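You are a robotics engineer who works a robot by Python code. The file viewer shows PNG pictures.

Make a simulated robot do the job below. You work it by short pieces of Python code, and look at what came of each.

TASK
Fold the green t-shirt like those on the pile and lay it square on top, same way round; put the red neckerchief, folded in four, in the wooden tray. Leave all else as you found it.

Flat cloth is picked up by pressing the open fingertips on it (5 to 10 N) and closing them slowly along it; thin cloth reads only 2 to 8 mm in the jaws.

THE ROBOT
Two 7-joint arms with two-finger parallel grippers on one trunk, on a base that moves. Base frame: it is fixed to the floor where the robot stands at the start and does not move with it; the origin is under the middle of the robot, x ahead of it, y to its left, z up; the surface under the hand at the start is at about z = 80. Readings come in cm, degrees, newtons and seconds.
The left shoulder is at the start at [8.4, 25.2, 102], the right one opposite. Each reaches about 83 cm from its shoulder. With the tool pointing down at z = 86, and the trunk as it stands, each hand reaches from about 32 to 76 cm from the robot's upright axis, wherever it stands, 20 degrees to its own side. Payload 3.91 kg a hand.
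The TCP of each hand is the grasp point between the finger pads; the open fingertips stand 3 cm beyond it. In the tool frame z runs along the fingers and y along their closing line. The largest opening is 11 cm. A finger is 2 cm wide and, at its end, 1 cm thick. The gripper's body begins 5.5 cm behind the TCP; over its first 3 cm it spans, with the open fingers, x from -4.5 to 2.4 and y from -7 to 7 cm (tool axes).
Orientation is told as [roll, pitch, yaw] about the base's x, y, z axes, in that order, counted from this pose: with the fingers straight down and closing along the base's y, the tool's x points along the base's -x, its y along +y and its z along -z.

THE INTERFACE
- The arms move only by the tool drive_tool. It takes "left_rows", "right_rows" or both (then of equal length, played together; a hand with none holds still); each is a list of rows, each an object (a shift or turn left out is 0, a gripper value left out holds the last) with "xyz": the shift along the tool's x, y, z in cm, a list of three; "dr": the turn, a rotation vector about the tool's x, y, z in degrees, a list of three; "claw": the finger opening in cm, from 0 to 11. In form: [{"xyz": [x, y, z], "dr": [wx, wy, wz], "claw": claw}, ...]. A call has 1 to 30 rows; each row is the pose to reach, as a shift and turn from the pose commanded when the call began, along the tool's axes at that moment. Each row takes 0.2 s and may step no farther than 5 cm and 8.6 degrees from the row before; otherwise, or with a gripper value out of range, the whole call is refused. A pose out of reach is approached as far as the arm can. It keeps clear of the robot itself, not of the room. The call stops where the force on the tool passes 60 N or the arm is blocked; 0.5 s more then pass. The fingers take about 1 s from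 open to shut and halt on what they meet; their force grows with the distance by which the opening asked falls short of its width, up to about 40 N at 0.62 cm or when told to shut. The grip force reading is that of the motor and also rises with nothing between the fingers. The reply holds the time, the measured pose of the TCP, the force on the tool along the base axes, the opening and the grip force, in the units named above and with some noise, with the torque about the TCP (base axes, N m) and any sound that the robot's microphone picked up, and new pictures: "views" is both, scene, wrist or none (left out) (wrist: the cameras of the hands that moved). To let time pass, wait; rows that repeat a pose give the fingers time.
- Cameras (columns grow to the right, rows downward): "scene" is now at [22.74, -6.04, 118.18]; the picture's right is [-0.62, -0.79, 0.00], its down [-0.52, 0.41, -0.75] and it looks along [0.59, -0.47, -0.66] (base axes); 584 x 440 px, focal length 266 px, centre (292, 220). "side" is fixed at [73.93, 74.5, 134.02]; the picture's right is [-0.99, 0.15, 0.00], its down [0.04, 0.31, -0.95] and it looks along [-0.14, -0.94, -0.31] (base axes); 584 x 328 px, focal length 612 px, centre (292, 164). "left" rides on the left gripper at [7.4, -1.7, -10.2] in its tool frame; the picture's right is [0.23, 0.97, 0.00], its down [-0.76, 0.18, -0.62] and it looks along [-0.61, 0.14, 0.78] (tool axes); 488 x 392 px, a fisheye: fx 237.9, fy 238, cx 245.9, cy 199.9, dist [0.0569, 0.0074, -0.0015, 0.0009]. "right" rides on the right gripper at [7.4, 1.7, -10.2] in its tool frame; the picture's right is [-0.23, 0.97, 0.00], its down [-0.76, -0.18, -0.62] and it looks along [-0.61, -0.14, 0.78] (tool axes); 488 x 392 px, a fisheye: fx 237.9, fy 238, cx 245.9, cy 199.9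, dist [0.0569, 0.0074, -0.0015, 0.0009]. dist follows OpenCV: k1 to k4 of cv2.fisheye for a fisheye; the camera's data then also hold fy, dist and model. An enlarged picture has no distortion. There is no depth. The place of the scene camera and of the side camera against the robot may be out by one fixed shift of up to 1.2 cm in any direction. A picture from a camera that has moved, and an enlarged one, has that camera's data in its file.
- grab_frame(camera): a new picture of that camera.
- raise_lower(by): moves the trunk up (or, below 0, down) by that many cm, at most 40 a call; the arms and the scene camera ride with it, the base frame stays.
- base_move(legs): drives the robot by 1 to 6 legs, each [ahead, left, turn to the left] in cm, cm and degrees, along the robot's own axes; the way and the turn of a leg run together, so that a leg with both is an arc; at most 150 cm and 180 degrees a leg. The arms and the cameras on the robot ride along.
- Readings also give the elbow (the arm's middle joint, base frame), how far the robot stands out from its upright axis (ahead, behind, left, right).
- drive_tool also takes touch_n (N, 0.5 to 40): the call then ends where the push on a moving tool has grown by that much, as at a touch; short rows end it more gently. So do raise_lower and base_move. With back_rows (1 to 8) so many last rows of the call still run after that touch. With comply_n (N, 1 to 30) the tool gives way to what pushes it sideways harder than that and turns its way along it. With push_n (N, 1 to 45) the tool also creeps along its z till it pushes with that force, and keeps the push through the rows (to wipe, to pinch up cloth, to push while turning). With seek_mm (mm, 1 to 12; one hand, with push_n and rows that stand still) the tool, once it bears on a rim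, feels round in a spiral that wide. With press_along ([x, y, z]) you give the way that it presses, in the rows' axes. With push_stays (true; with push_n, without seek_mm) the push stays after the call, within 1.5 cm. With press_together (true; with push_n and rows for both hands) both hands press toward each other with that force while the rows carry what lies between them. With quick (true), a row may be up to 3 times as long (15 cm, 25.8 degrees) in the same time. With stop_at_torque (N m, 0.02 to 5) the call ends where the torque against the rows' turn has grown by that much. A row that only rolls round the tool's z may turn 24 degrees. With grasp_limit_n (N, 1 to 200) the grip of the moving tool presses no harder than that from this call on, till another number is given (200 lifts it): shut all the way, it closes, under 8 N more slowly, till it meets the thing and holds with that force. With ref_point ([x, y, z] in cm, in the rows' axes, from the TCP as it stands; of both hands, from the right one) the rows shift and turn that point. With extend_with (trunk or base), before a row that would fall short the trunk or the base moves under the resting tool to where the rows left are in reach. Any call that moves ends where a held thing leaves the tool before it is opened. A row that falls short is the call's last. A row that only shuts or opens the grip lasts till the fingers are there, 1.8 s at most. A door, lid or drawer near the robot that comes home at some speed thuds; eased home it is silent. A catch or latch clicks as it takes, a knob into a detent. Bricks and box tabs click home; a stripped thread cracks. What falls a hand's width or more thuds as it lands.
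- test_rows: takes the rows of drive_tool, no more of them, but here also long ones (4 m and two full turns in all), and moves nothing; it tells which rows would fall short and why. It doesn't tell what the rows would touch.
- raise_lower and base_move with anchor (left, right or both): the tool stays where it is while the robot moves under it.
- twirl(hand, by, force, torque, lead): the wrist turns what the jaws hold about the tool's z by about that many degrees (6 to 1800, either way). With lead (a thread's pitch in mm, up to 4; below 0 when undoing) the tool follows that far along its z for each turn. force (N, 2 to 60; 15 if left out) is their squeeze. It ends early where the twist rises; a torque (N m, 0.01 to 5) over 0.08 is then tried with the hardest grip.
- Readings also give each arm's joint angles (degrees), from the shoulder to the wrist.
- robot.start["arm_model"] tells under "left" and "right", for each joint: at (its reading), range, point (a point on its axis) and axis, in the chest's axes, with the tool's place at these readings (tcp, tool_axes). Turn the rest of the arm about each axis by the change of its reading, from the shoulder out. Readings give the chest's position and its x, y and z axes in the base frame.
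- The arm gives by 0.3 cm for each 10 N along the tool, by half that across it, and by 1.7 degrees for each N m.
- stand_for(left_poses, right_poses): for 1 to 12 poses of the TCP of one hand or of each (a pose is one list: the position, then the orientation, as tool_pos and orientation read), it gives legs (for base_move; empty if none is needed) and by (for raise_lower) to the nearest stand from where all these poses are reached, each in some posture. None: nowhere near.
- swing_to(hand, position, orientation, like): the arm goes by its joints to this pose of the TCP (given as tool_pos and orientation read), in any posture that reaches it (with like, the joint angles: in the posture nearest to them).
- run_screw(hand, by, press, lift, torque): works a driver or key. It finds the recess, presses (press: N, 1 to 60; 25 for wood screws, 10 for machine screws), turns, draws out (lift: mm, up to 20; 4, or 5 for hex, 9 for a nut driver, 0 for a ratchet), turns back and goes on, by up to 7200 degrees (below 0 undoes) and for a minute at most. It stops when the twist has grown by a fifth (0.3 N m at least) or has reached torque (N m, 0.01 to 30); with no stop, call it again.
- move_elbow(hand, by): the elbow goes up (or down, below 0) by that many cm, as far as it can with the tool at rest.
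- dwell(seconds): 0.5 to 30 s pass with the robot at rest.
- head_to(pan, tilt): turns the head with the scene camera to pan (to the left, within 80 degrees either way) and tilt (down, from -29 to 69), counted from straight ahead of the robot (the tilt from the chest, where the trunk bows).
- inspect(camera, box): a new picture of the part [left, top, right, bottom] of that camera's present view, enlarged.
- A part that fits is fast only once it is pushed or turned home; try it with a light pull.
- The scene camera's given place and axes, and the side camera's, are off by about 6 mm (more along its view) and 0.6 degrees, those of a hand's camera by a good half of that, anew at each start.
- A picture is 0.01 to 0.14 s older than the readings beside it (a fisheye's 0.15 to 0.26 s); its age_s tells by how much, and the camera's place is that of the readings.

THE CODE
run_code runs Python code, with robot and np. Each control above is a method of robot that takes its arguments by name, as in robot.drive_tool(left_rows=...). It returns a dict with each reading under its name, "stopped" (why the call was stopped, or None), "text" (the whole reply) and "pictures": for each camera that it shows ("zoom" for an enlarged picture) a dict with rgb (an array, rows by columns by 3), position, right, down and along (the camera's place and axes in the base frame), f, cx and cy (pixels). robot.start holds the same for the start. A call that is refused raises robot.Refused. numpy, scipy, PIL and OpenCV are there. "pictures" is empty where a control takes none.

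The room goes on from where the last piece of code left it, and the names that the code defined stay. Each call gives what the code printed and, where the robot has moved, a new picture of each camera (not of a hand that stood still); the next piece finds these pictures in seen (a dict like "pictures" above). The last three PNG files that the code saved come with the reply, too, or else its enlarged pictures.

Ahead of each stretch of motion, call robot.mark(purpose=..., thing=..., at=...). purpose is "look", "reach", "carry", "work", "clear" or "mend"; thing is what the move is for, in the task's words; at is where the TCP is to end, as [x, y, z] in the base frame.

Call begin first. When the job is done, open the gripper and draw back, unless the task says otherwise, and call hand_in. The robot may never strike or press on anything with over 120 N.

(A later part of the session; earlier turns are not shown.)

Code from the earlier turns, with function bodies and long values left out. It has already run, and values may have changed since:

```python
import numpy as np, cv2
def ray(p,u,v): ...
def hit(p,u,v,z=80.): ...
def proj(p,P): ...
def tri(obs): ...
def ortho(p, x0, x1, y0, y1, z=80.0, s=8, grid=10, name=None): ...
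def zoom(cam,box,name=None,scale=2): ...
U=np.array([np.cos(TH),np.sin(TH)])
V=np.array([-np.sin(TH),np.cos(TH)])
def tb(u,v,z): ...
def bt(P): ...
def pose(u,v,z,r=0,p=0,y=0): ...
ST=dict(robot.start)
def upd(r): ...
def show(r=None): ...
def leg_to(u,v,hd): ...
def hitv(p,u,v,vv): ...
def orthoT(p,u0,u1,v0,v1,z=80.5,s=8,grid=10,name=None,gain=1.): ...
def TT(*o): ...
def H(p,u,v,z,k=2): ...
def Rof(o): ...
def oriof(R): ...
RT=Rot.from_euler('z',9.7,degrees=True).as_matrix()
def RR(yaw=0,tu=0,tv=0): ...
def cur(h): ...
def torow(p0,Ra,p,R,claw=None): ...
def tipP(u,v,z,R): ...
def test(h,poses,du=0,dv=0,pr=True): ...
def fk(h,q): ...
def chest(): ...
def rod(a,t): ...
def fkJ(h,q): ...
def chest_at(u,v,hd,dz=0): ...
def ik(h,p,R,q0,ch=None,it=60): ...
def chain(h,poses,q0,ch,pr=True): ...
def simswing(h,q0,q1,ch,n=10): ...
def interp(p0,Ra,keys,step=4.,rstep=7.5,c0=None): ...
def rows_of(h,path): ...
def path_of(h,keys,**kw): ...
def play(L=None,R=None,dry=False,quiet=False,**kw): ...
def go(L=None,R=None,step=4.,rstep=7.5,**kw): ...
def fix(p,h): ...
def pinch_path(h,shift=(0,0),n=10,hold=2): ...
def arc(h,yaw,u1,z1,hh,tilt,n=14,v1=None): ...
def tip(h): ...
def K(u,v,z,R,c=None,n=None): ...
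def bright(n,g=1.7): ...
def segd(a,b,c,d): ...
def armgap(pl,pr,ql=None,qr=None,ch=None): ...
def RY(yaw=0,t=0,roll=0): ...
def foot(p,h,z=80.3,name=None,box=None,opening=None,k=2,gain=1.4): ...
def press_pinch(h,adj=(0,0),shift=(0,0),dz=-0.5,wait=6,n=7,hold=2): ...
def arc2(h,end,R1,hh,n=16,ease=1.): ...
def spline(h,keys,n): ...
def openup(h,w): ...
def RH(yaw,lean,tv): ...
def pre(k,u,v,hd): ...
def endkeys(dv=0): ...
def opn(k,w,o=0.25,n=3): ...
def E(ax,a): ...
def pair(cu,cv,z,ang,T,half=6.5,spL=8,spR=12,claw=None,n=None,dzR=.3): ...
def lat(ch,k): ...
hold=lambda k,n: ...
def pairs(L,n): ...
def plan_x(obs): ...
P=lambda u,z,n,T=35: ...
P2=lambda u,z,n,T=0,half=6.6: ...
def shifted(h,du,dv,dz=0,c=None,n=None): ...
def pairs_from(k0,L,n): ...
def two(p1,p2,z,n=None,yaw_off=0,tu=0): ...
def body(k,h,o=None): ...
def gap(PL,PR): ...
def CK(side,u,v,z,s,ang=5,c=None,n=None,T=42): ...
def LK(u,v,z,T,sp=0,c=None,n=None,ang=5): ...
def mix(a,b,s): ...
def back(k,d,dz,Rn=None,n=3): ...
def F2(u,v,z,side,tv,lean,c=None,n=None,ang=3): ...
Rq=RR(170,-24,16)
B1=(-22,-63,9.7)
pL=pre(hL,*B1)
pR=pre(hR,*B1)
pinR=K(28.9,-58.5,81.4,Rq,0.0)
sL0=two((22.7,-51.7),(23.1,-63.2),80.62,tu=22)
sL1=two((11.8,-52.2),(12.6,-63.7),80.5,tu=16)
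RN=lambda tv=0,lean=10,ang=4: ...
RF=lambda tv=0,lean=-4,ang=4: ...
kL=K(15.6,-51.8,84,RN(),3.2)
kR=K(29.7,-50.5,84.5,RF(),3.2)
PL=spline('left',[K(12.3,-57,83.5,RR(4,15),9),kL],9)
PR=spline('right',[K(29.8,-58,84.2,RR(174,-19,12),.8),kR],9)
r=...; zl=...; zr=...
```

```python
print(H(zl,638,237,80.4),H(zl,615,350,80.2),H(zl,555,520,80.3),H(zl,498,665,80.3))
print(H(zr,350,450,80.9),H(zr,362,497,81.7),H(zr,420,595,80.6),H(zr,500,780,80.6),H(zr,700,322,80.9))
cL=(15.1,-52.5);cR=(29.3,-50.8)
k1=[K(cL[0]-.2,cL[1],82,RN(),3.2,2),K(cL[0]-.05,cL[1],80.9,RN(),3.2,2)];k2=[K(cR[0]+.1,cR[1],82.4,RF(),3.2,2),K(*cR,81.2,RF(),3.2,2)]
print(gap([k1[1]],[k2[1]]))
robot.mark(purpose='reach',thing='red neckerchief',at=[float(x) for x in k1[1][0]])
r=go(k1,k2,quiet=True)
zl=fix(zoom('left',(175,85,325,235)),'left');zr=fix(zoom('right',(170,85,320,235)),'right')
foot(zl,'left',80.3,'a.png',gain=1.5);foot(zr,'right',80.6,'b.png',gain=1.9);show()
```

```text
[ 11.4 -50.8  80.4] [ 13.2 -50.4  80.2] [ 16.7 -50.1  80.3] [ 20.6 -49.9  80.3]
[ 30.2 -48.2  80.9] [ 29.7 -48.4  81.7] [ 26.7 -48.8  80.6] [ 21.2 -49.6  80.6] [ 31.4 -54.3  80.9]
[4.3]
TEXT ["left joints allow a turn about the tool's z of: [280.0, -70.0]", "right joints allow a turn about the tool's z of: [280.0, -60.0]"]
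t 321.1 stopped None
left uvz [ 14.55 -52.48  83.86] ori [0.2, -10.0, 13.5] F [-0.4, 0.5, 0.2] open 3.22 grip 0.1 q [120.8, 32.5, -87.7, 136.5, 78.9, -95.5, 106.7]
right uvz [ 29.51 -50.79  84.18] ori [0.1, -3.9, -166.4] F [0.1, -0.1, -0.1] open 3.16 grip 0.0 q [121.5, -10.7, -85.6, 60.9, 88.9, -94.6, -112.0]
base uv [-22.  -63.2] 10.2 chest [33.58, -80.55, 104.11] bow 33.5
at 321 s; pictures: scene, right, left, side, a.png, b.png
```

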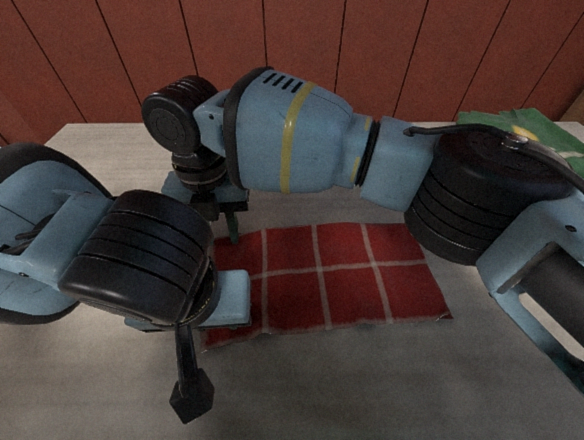

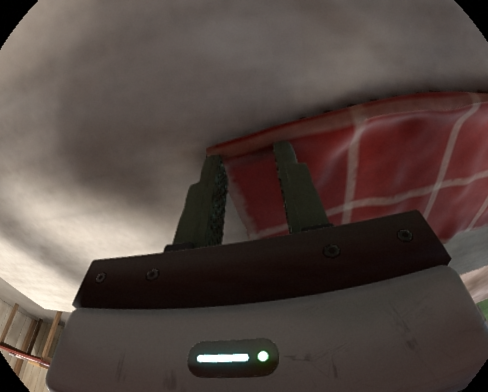

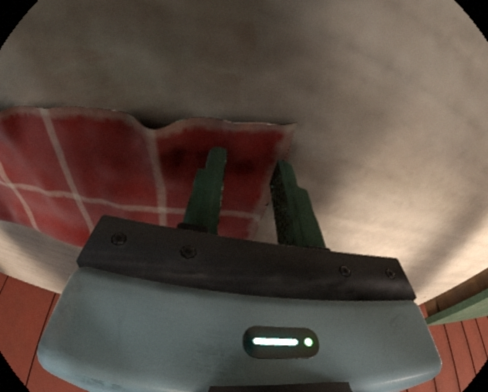

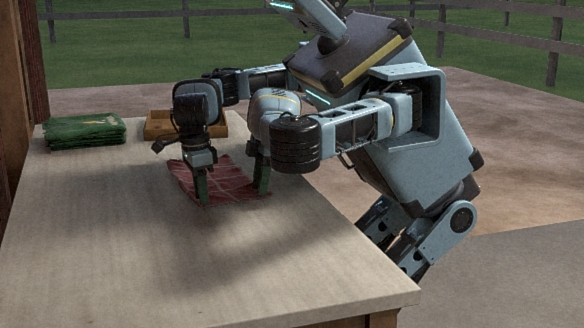

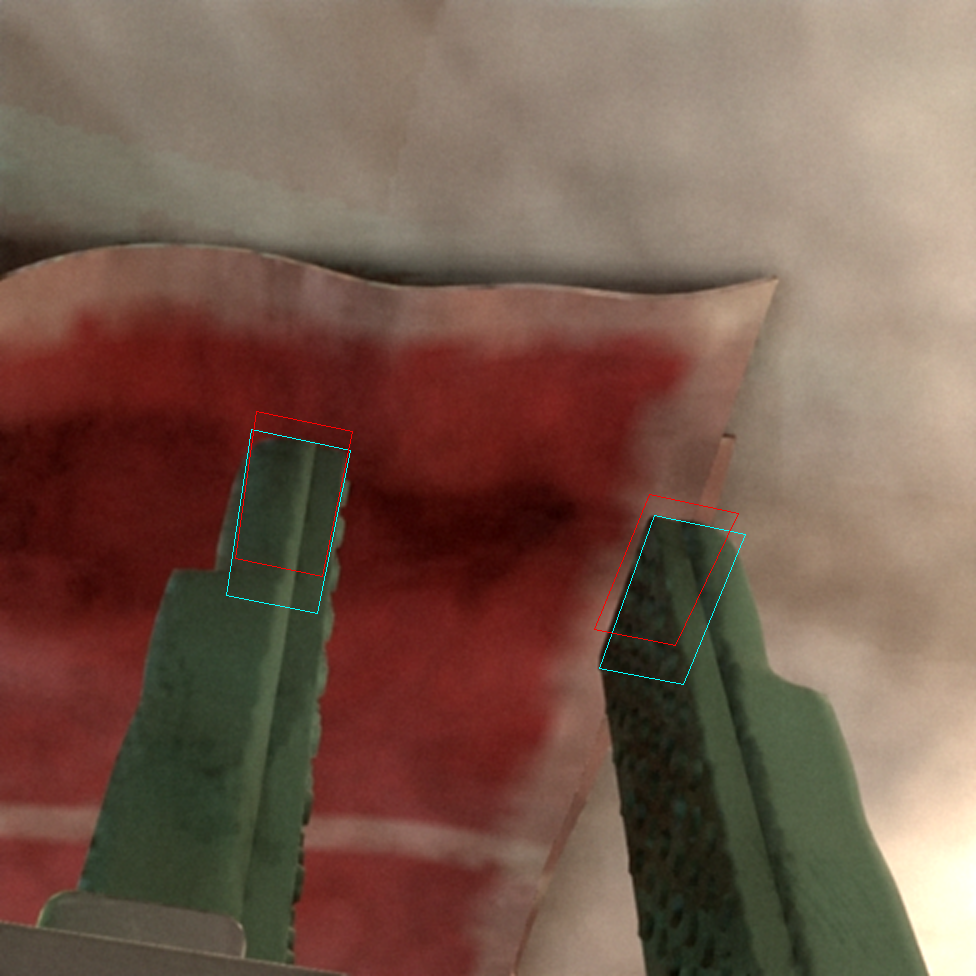

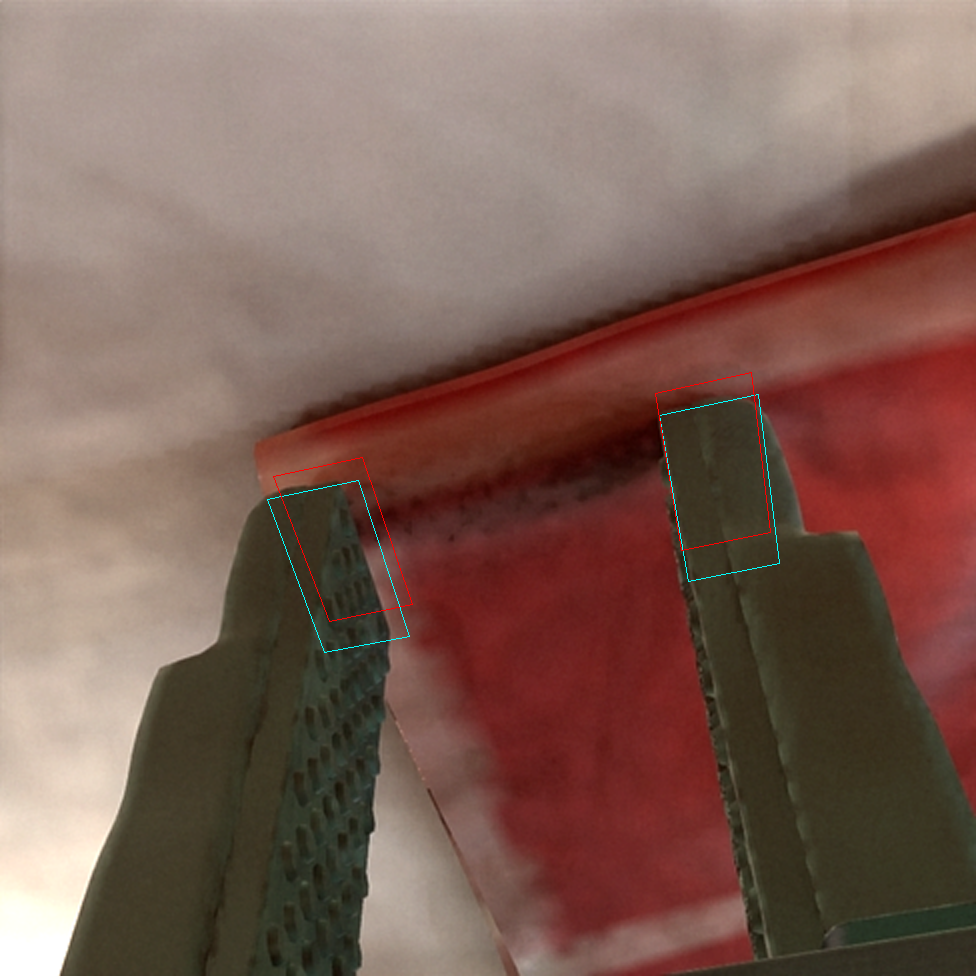

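```python
r=play(press_pinch('left',adj=(-.1,-.15),shift=(.07,-1.0),wait=5,n=9),press_pinch('right',shift=(.07,-1.0),wait=5,n=9),push_n=8)
zl=fix(zoom('left',(175,85,325,235),'a.png'),'left');zr=fix(zoom('right',(170,85,320,235),'b.png'),'right');bright('a.png',1.7);bright('b.png',2)
pS=zoom('side',(160,150,290,223),'c.png');bright('c.png',1.6)
```

```text
t 324.6 stopped None
left uvz [ 14.61 -53.62  83.19] ori [0.1, -9.9, 13.5] F [-0.5, 2.1, 7.9] open 0.2 grip 39.9 q [119.8, 30.2, -88.2, 134.9, 77.7, -95.5, 107.5]
right uvz [ 29.46 -51.63  83.4 ] ori [-0.2, -3.8, -165.9] F [-0.9, 1.6, 8.1] open 0.17 grip 39.9 q [120.3, -8.7, -85.5, 63.5, 88.1, -94.1, -111.9]
base uv [-22.  -63.2] 10.2 chest [33.53, -80.57, 104.12] bow 33.5
TEXT ["left joints allow a turn about the tool's z of: [280.0, -70.0]", "right joints allow a turn about the tool's z of: [280.0, -60.0]"]
at 325 s; pictures: scene, right, left, side, a.png, b.png, c.png
```

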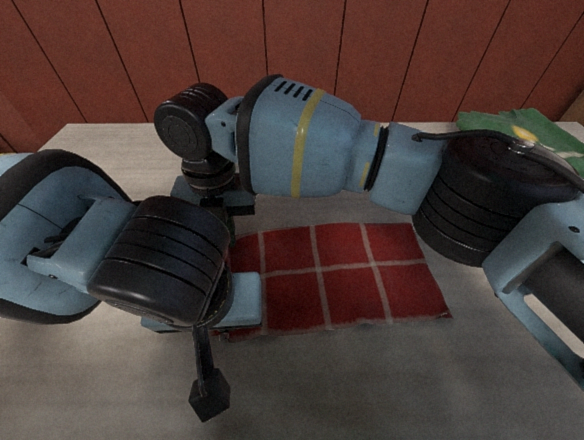

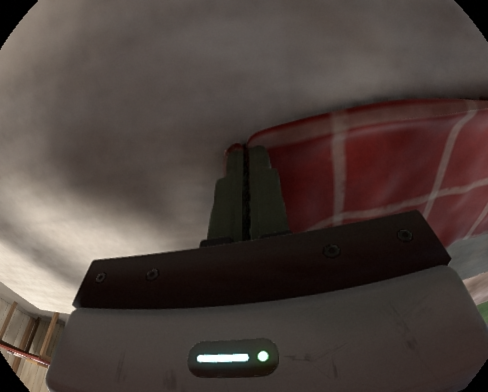

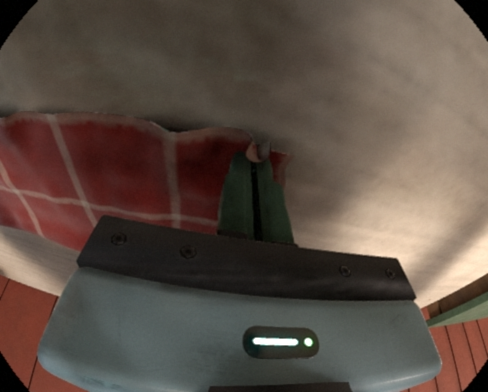

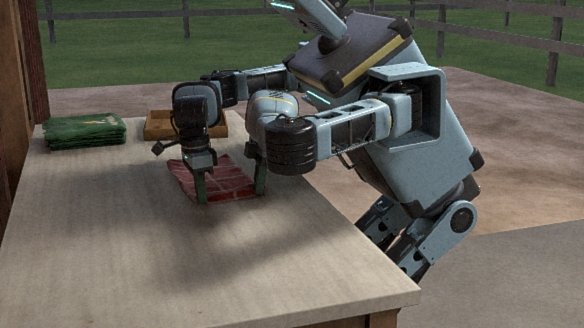

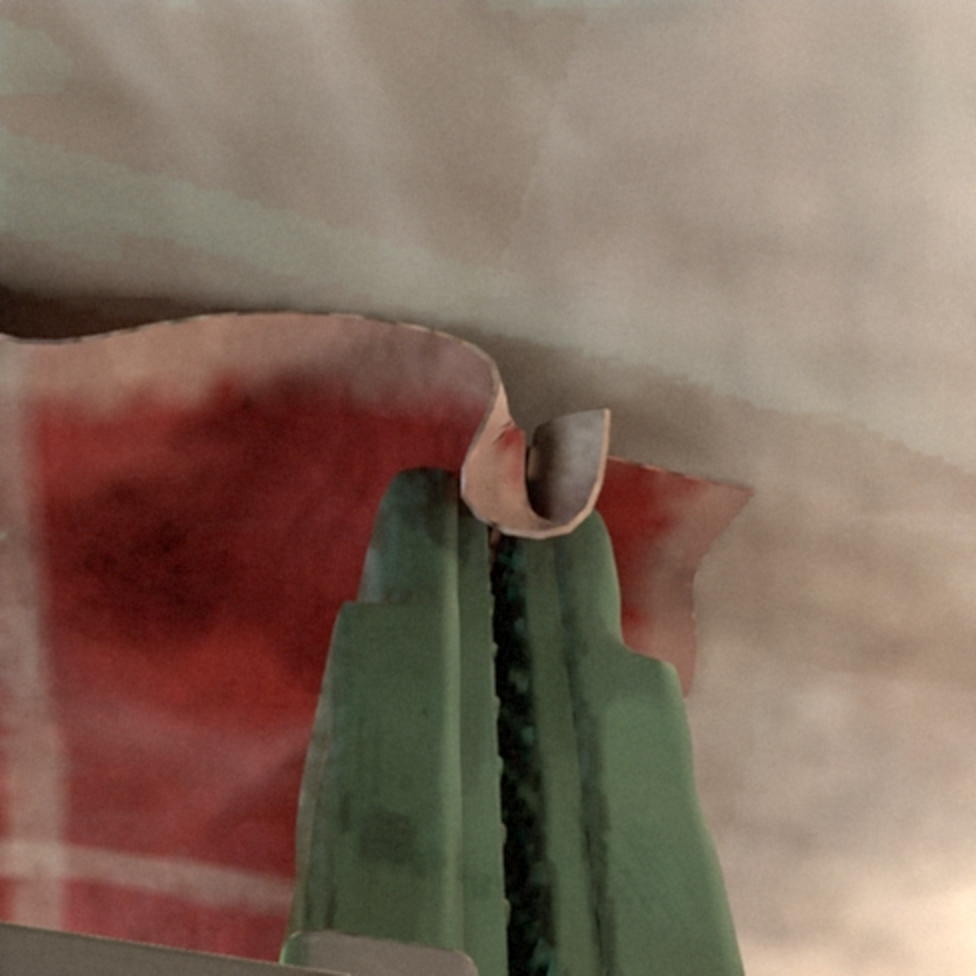

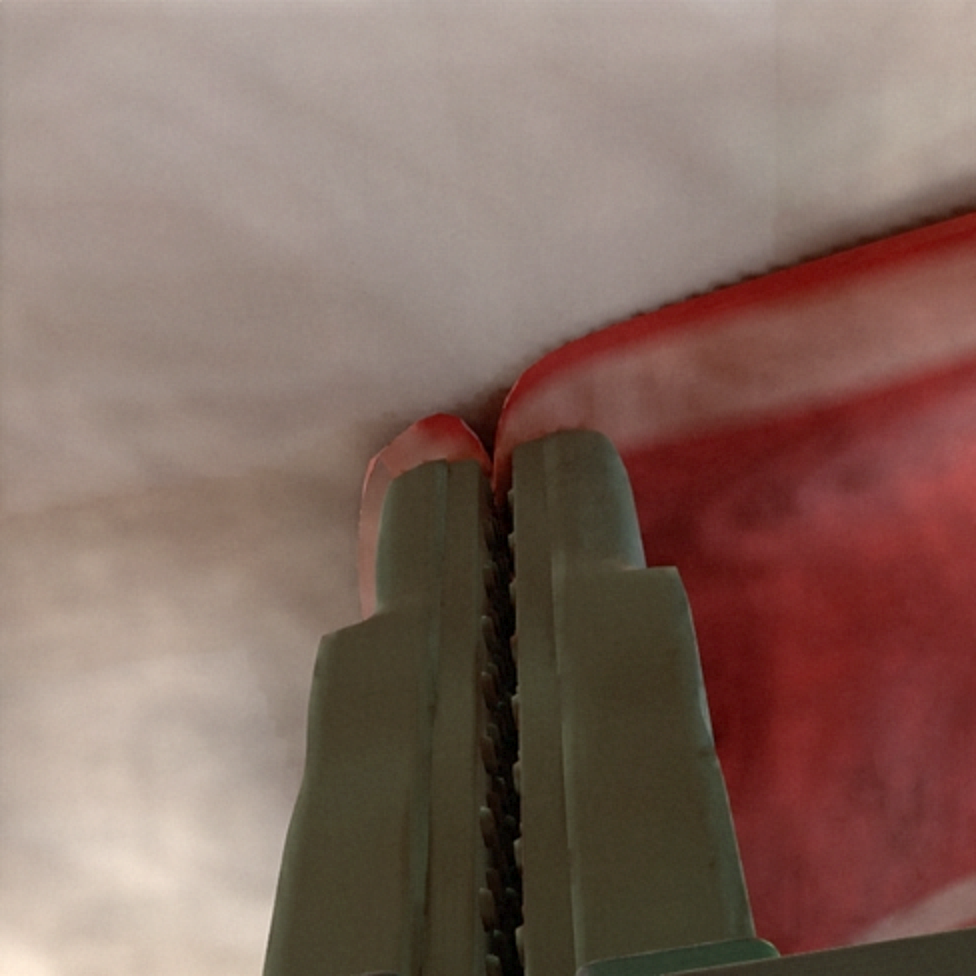

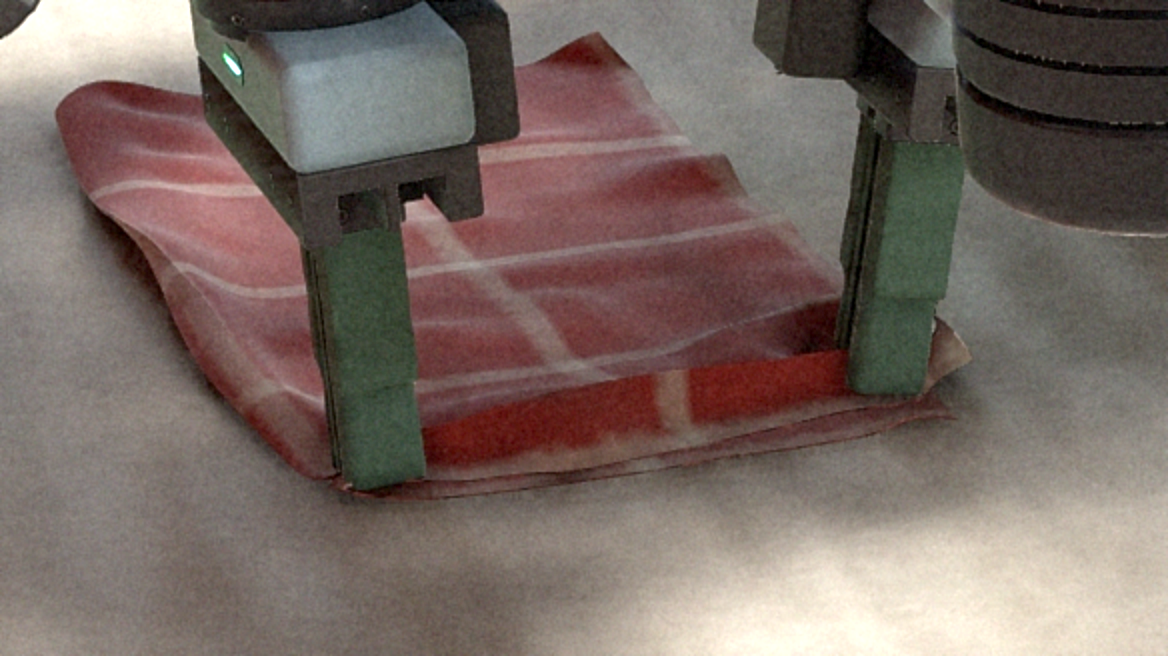

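```python
l0=tip('left');r0=tip('right');print(l0,r0)
robot.mark(purpose='work',thing='red neckerchief',at=[float(x) for x in tb(15.3,-56,86)])
r=go([K(l0[0]+.15,l0[1]-1.8,83,RN(),None,4)],[K(r0[0]+.15,r0[1]-1.8,83.2,RF(),None,4)])
zl=fix(zoom('left',(175,85,325,235),'a.png'),'left');bright('a.png',1.7)
pS=zoom('side',(170,160,290,228),'c.png');bright('c.png',1.8)
```

```text
[ 15.12901501 -53.57958121  80.23467652] [ 29.26269381 -51.63696174  80.40661383]
t 326.0 stopped None
left uvz [ 14.78 -55.47  85.68] ori [0.1, -9.7, 13.6] F [-0.3, 0.6, -0.1] open 0.2 grip 39.6 q [122.1, 26.4, -85.2, 132.6, 82.1, -97.4, 108.8]
right uvz [ 29.67 -53.55  85.76] ori [0.2, -3.9, -166.5] F [-0.1, 0.0, -0.4] open 0.17 grip 40.0 q [122.1, -5.6, -83.8, 67.3, 89.2, -96.8, -110.6]
base uv [-22.  -63.2] 10.2 chest [33.59, -80.55, 104.11] bow 33.5
TEXT ["left joints allow a turn about the tool's z of: [280.0, -60.0]", "right joints allow a turn about the tool's z of: [280.0, -60.0]"]
at 326 s; pictures: scene, right, left, side, a.png, c.png
```

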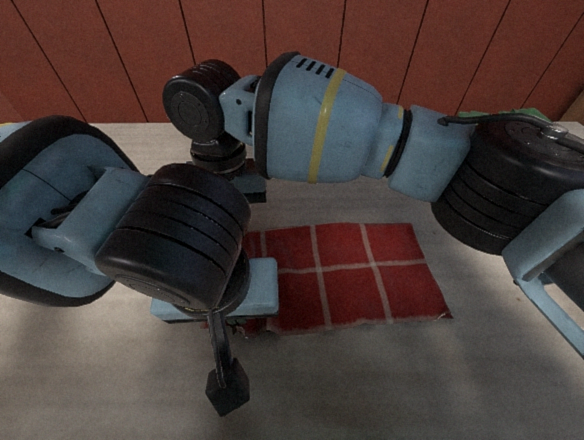

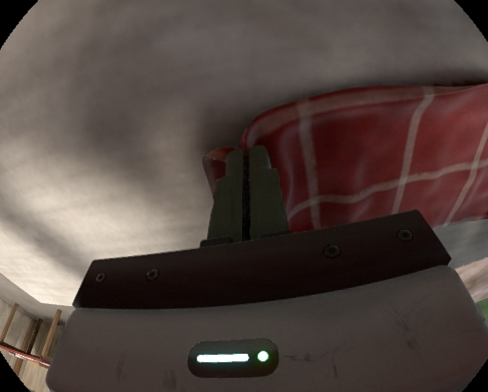

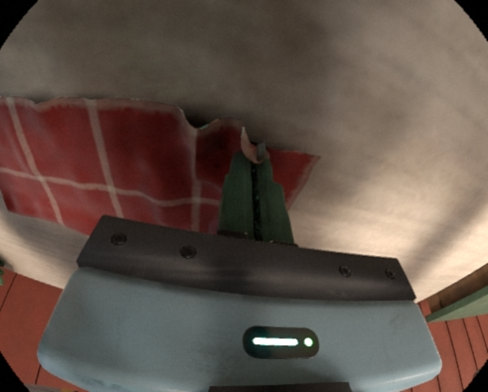

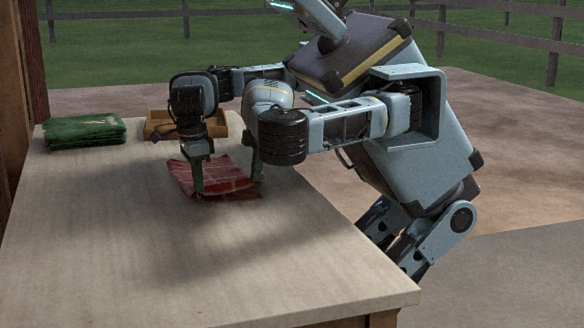

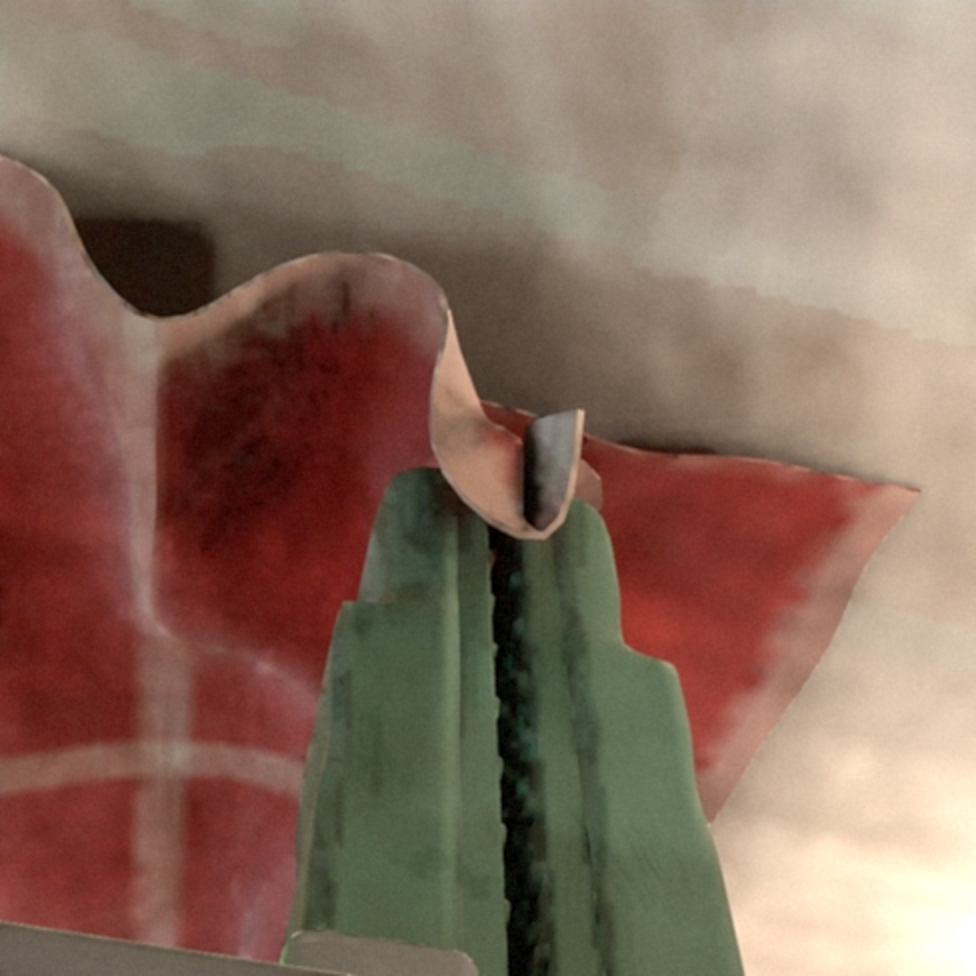

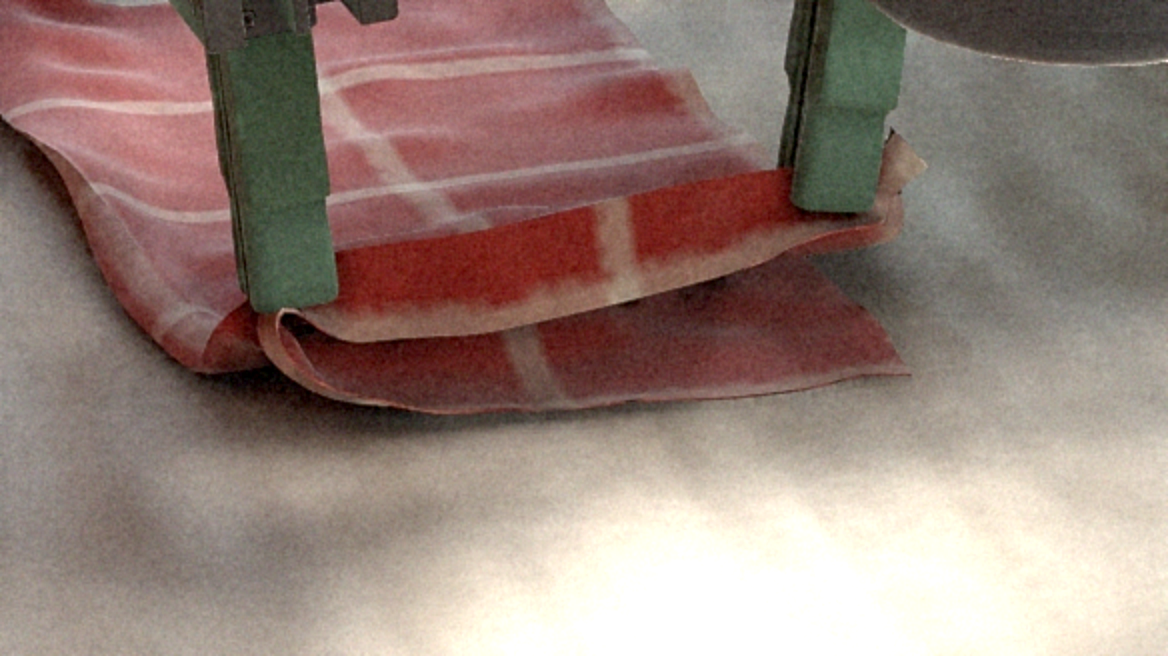

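```python
print(H(zl,920,490,80.2),H(zl,712,822,80.2),H(zl,620,448,80.3))
robot.mark(purpose='mend',thing='red neckerchief',at=[float(x) for x in tb(14.5,-53,83.8)])
kl=[K(14.9,-54.4,81.1,RN(),None,3),K(14.9,-52.8,81.0,RN(),3.5,4)]
kr=[K(29.3,-52.3,81.2,RF(),None,3),K(29.3,-52.3,81.2,RF(),None,4)]
r=go(kl,kr)
zl=fix(zoom('left',(175,85,325,235)),'left');foot(zl,'left',80.2,'a.png',gain=1.6)
pS=zoom('side',(170,160,290,228),'c.png');bright('c.png',1.8)
```

```text
[ 14.5 -50.1  80.2] [ 21.2 -49.8  80.2] [ 15.  -53.9  80.3]
t 327.7 stopped None
left uvz [ 14.35 -52.85  83.91] ori [-0.1, -10.3, 13.7] F [-0.5, 0.6, 0.0] open 3.5 grip 0.1 q [120.0, 31.7, -86.9, 136.7, 78.4, -96.3, 107.7]
right uvz [ 29.5  -52.26  84.21] ori [0.3, -4.3, -166.4] F [-0.1, 0.3, -0.2] open 0.17 grip 40.1 q [120.7, -8.0, -84.4, 64.3, 88.3, -95.8, -111.3]
base uv [-22.  -63.2] 10.2 chest [33.59, -80.55, 104.11] bow 33.5
TEXT ["left joints allow a turn about the tool's z of: [280.0, -70.0]", "right joints allow a turn about the tool's z of: [280.0, -60.0]"]
at 328 s; pictures: scene, right, left, side, a.png, c.png
```

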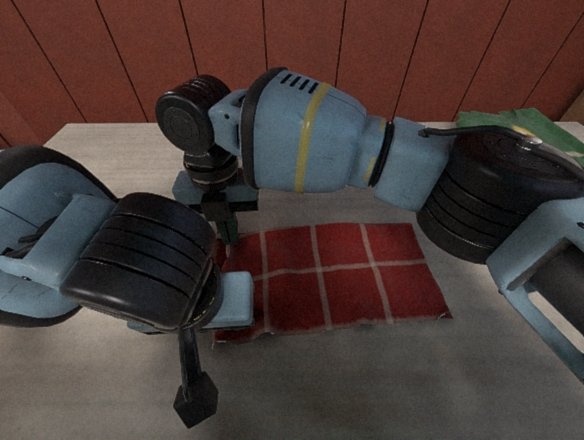

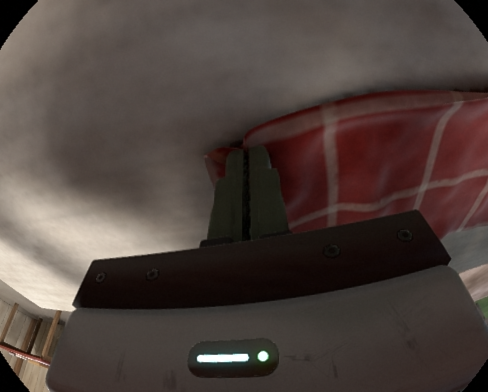

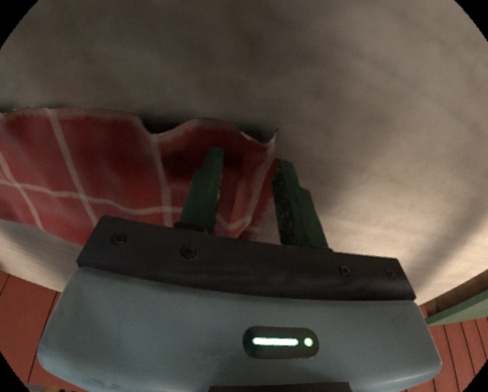

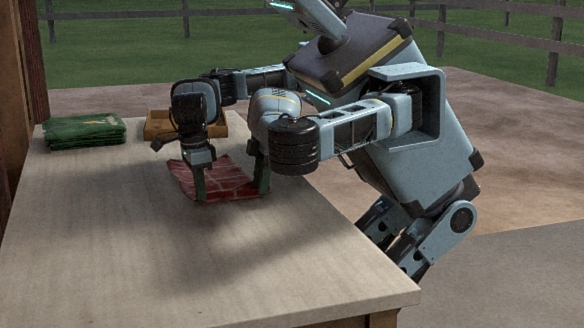

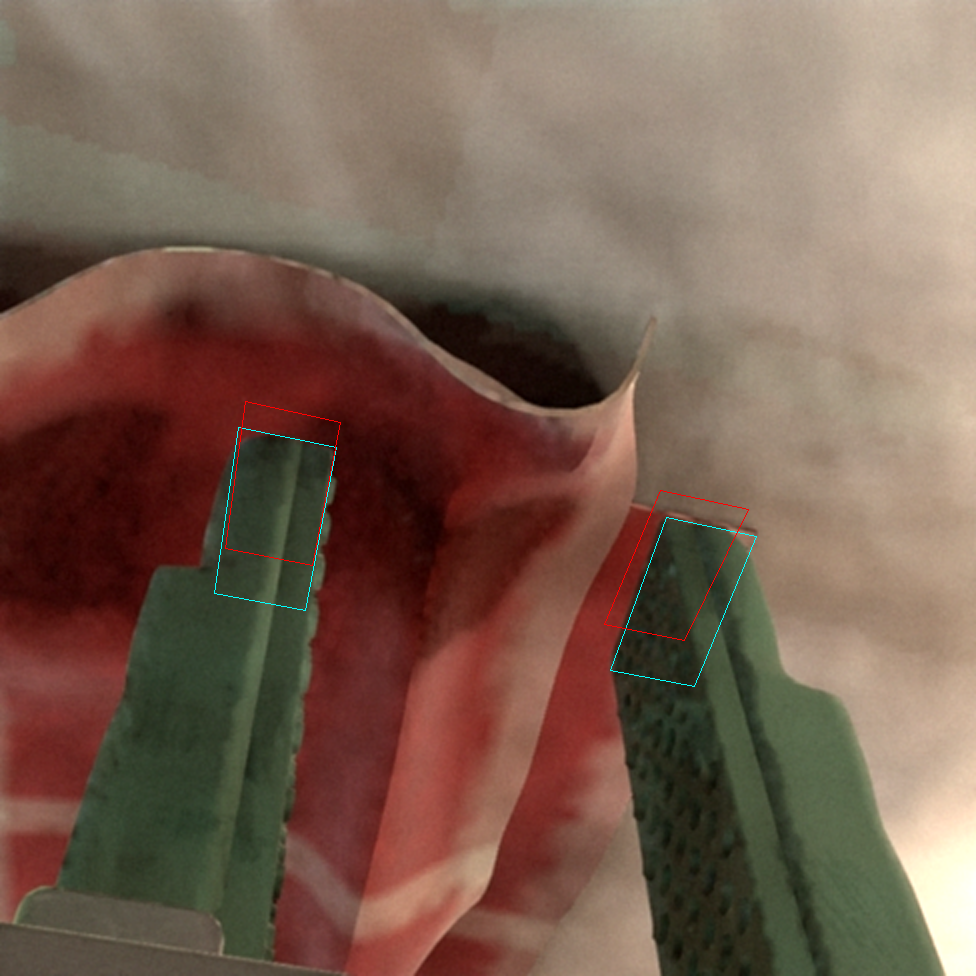

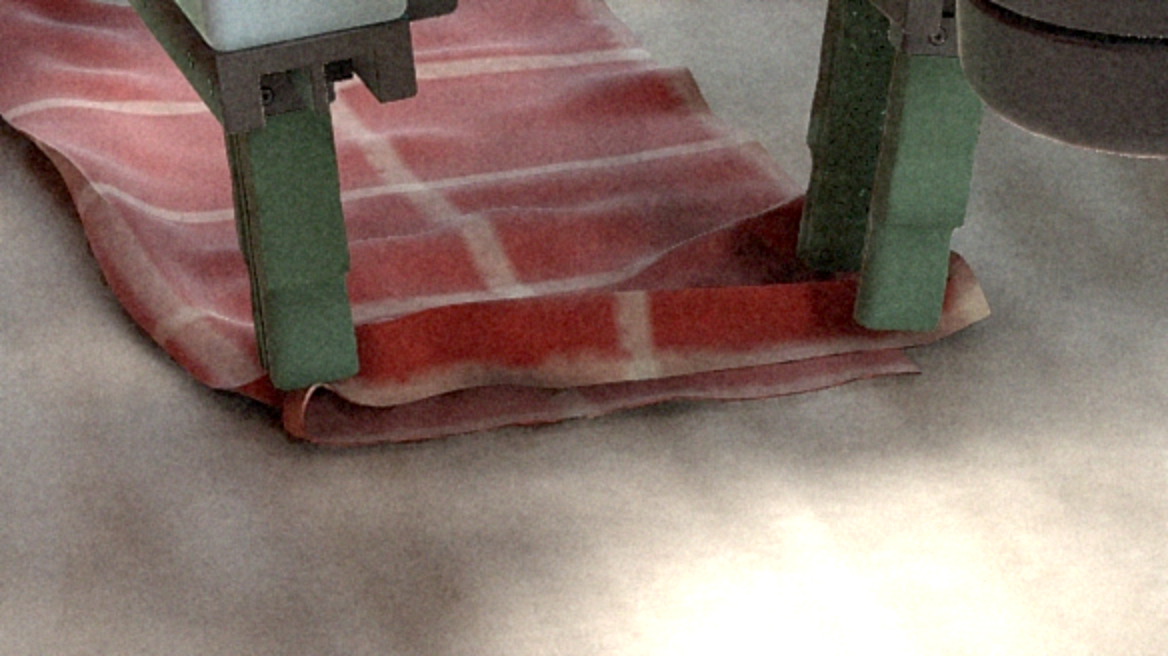

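```python
k1=[K(15.3,-52.8,82.1,RN(),3.6,2),K(16.4,-52.75,81.9,RN(),3.6,2),K(16.6,-52.7,80.8,RN(),3.6,2)]
print(gap([k1[-1]],[cur('right')+(0,)]))
r=go(k1,None,quiet=True)
zl=fix(zoom('left',(175,85,325,235)),'left');foot(zl,'left',80.2,'a.png',gain=1.6)
```

```text
[2.7]
TEXT ["left joints allow a turn about the tool's z of: [280.0, -70.0]"]
at 329 s; pictures: scene, left, side, a.png
```

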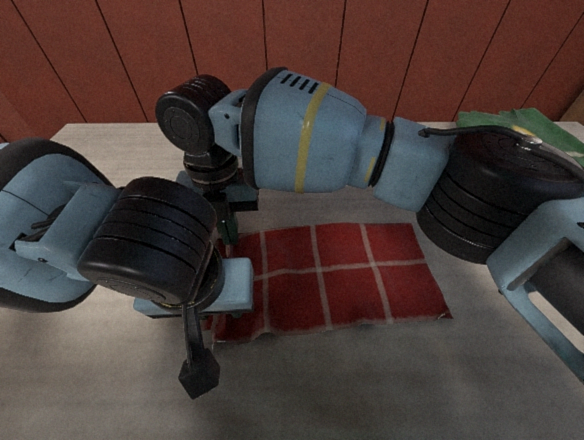

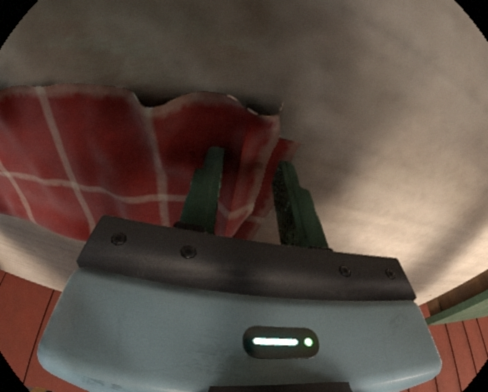

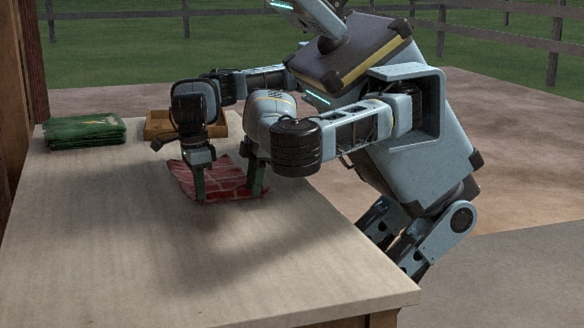

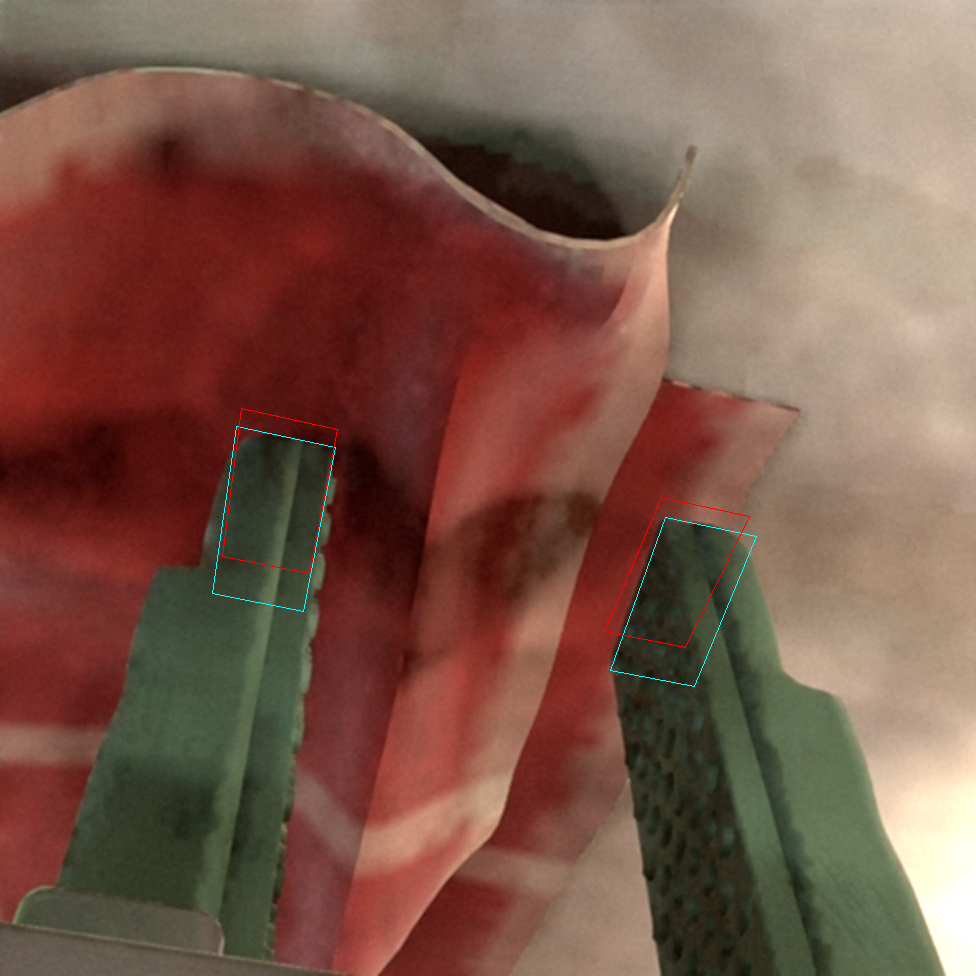

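```python
t=tip('left');Rn=RN(-2.5)
p0=tipP(t[0],t[1],t[2]-.45,Rn);o=ST['left_opening']
P=[(p0,Rn,None)]*6+[(p0+np.r_[(.07*U-1.2*V),0]*min(1,i/10),Rn,max(0,o*(1-i/10))) for i in range(1,13)]
r=play(P,None,push_n=9)
zl=fix(zoom('left',(175,85,325,235),'a.png'),'left');bright('a.png',1.7)
pS=zoom('side',(170,160,290,228),'c.png');bright('c.png',1.8)
```

```text
t 333.3 stopped None
left uvz [ 16.2  -53.69  83.15] ori [-2.7, -10.0, 14.3] F [-0.9, 3.1, 10.6] open 0.28 grip 36.7 q [117.9, 32.2, -86.3, 133.3, 76.0, -93.8, 104.1]
right uvz [ 29.47 -52.25  84.24] ori [0.3, -4.3, -166.5] F [0.0, 0.0, -0.1] open 0.17 grip 40.3 q [120.7, -8.0, -84.4, 64.3, 88.3, -95.8, -111.3]
base uv [-22.  -63.2] 10.2 chest [33.54, -80.55, 104.11] bow 33.5
TEXT ["left joints allow a turn about the tool's z of: [280.0, -70.0]"]
at 333 s; pictures: scene, left, side, a.png, c.png
```

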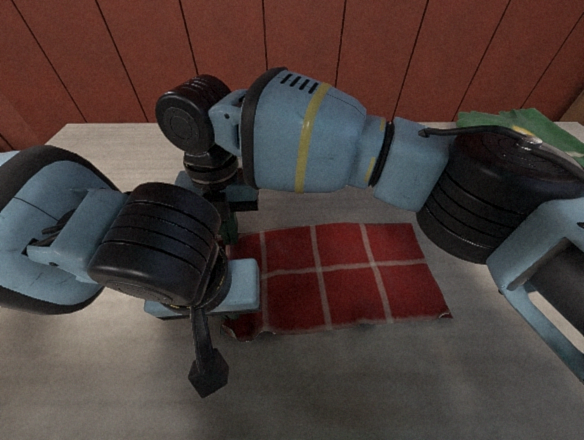

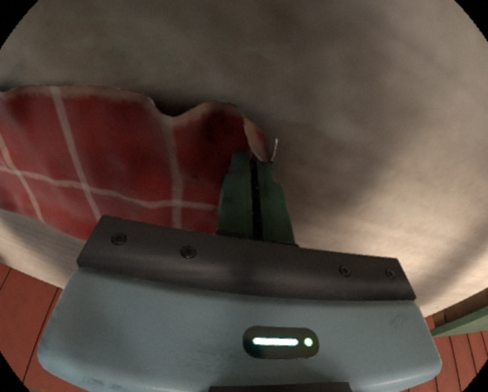

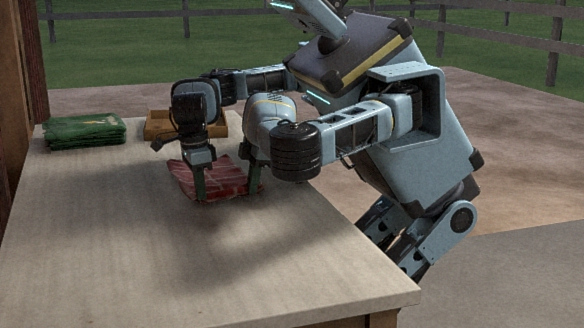

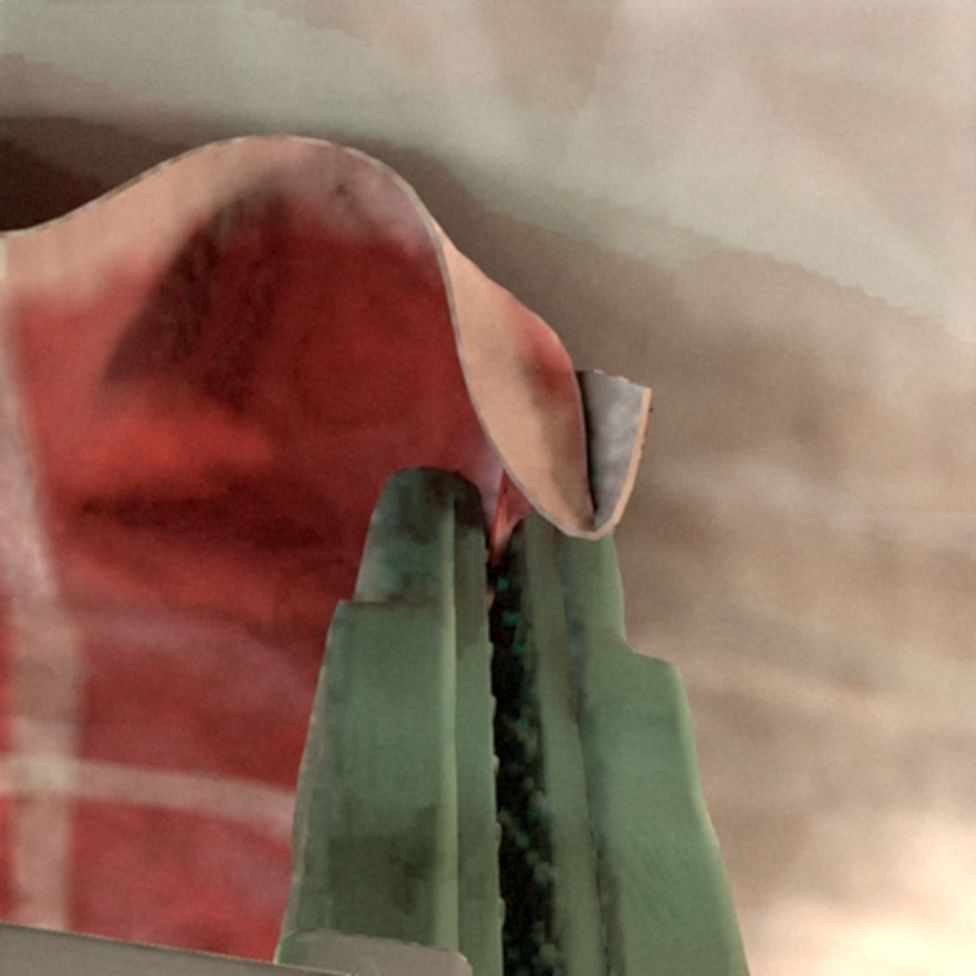

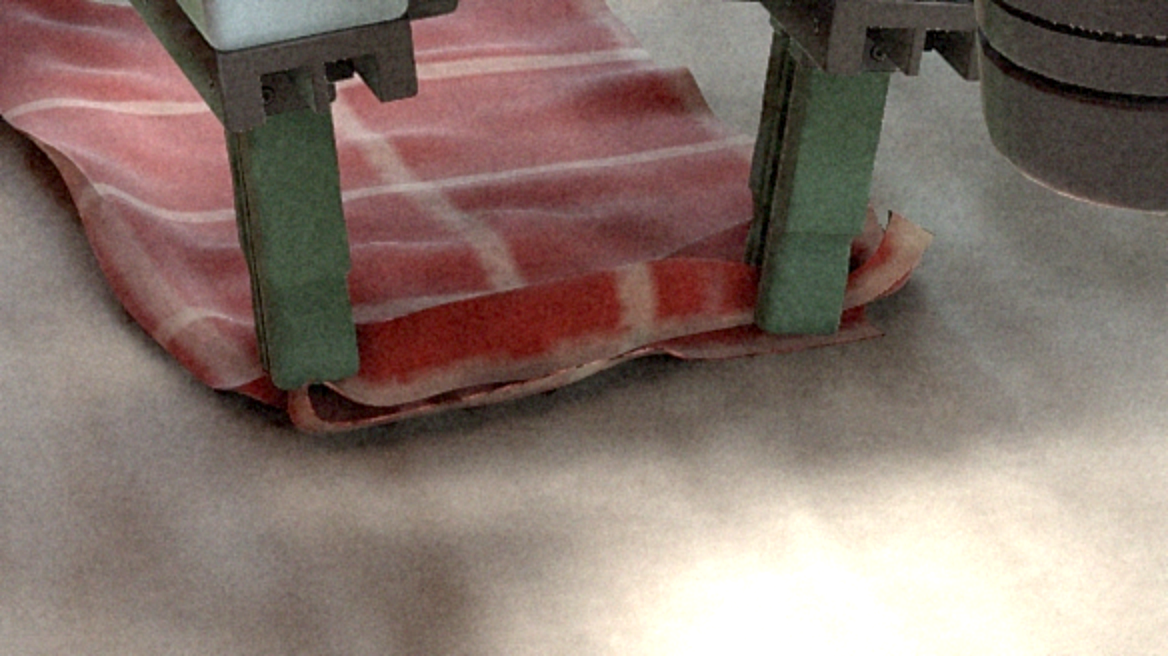

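```python
l0=tip('left');r0=tip('right');print(l0,r0)
robot.mark(purpose='work',thing='red neckerchief',at=[float(x) for x in tb(16.4,-57,87)])
r=go([K(16.85,-56.4,84,RN(0),None,4)],[K(29.6,-55.4,84.4,RF(0,-6),None,4)])
zl=fix(zoom('left',(175,85,325,235),'a.png'),'left');bright('a.png',1.7)
pS=zoom('side',(170,155,290,223),'c.png');bright('c.png',1.8)
```

```text
[ 16.72598552 -53.78550783  80.19885652] [ 29.24398303 -52.28254302  81.24848561]
t 334.7 stopped None
left uvz [ 16.39 -56.51  86.66] ori [-0.2, -9.7, 13.9] F [0.0, 0.8, 0.0] open 0.28 grip 35.8 q [121.9, 24.8, -83.2, 128.7, 82.7, -98.5, 106.5]
right uvz [ 29.92 -55.43  87.41] ori [-0.3, -5.8, -166.4] F [-0.2, -0.5, -0.3] open 0.17 grip 39.5 q [122.5, -2.8, -81.4, 68.8, 90.9, -99.5, -111.6]
base uv [-22.  -63.2] 10.2 chest [33.59, -80.53, 104.11] bow 33.5
TEXT ["left joints allow a turn about the tool's z of: [280.0, -70.0]", "right joints allow a turn about the tool's z of: [280.0, -60.0]"]
at 335 s; pictures: scene, right, left, side, a.png, c.png
```

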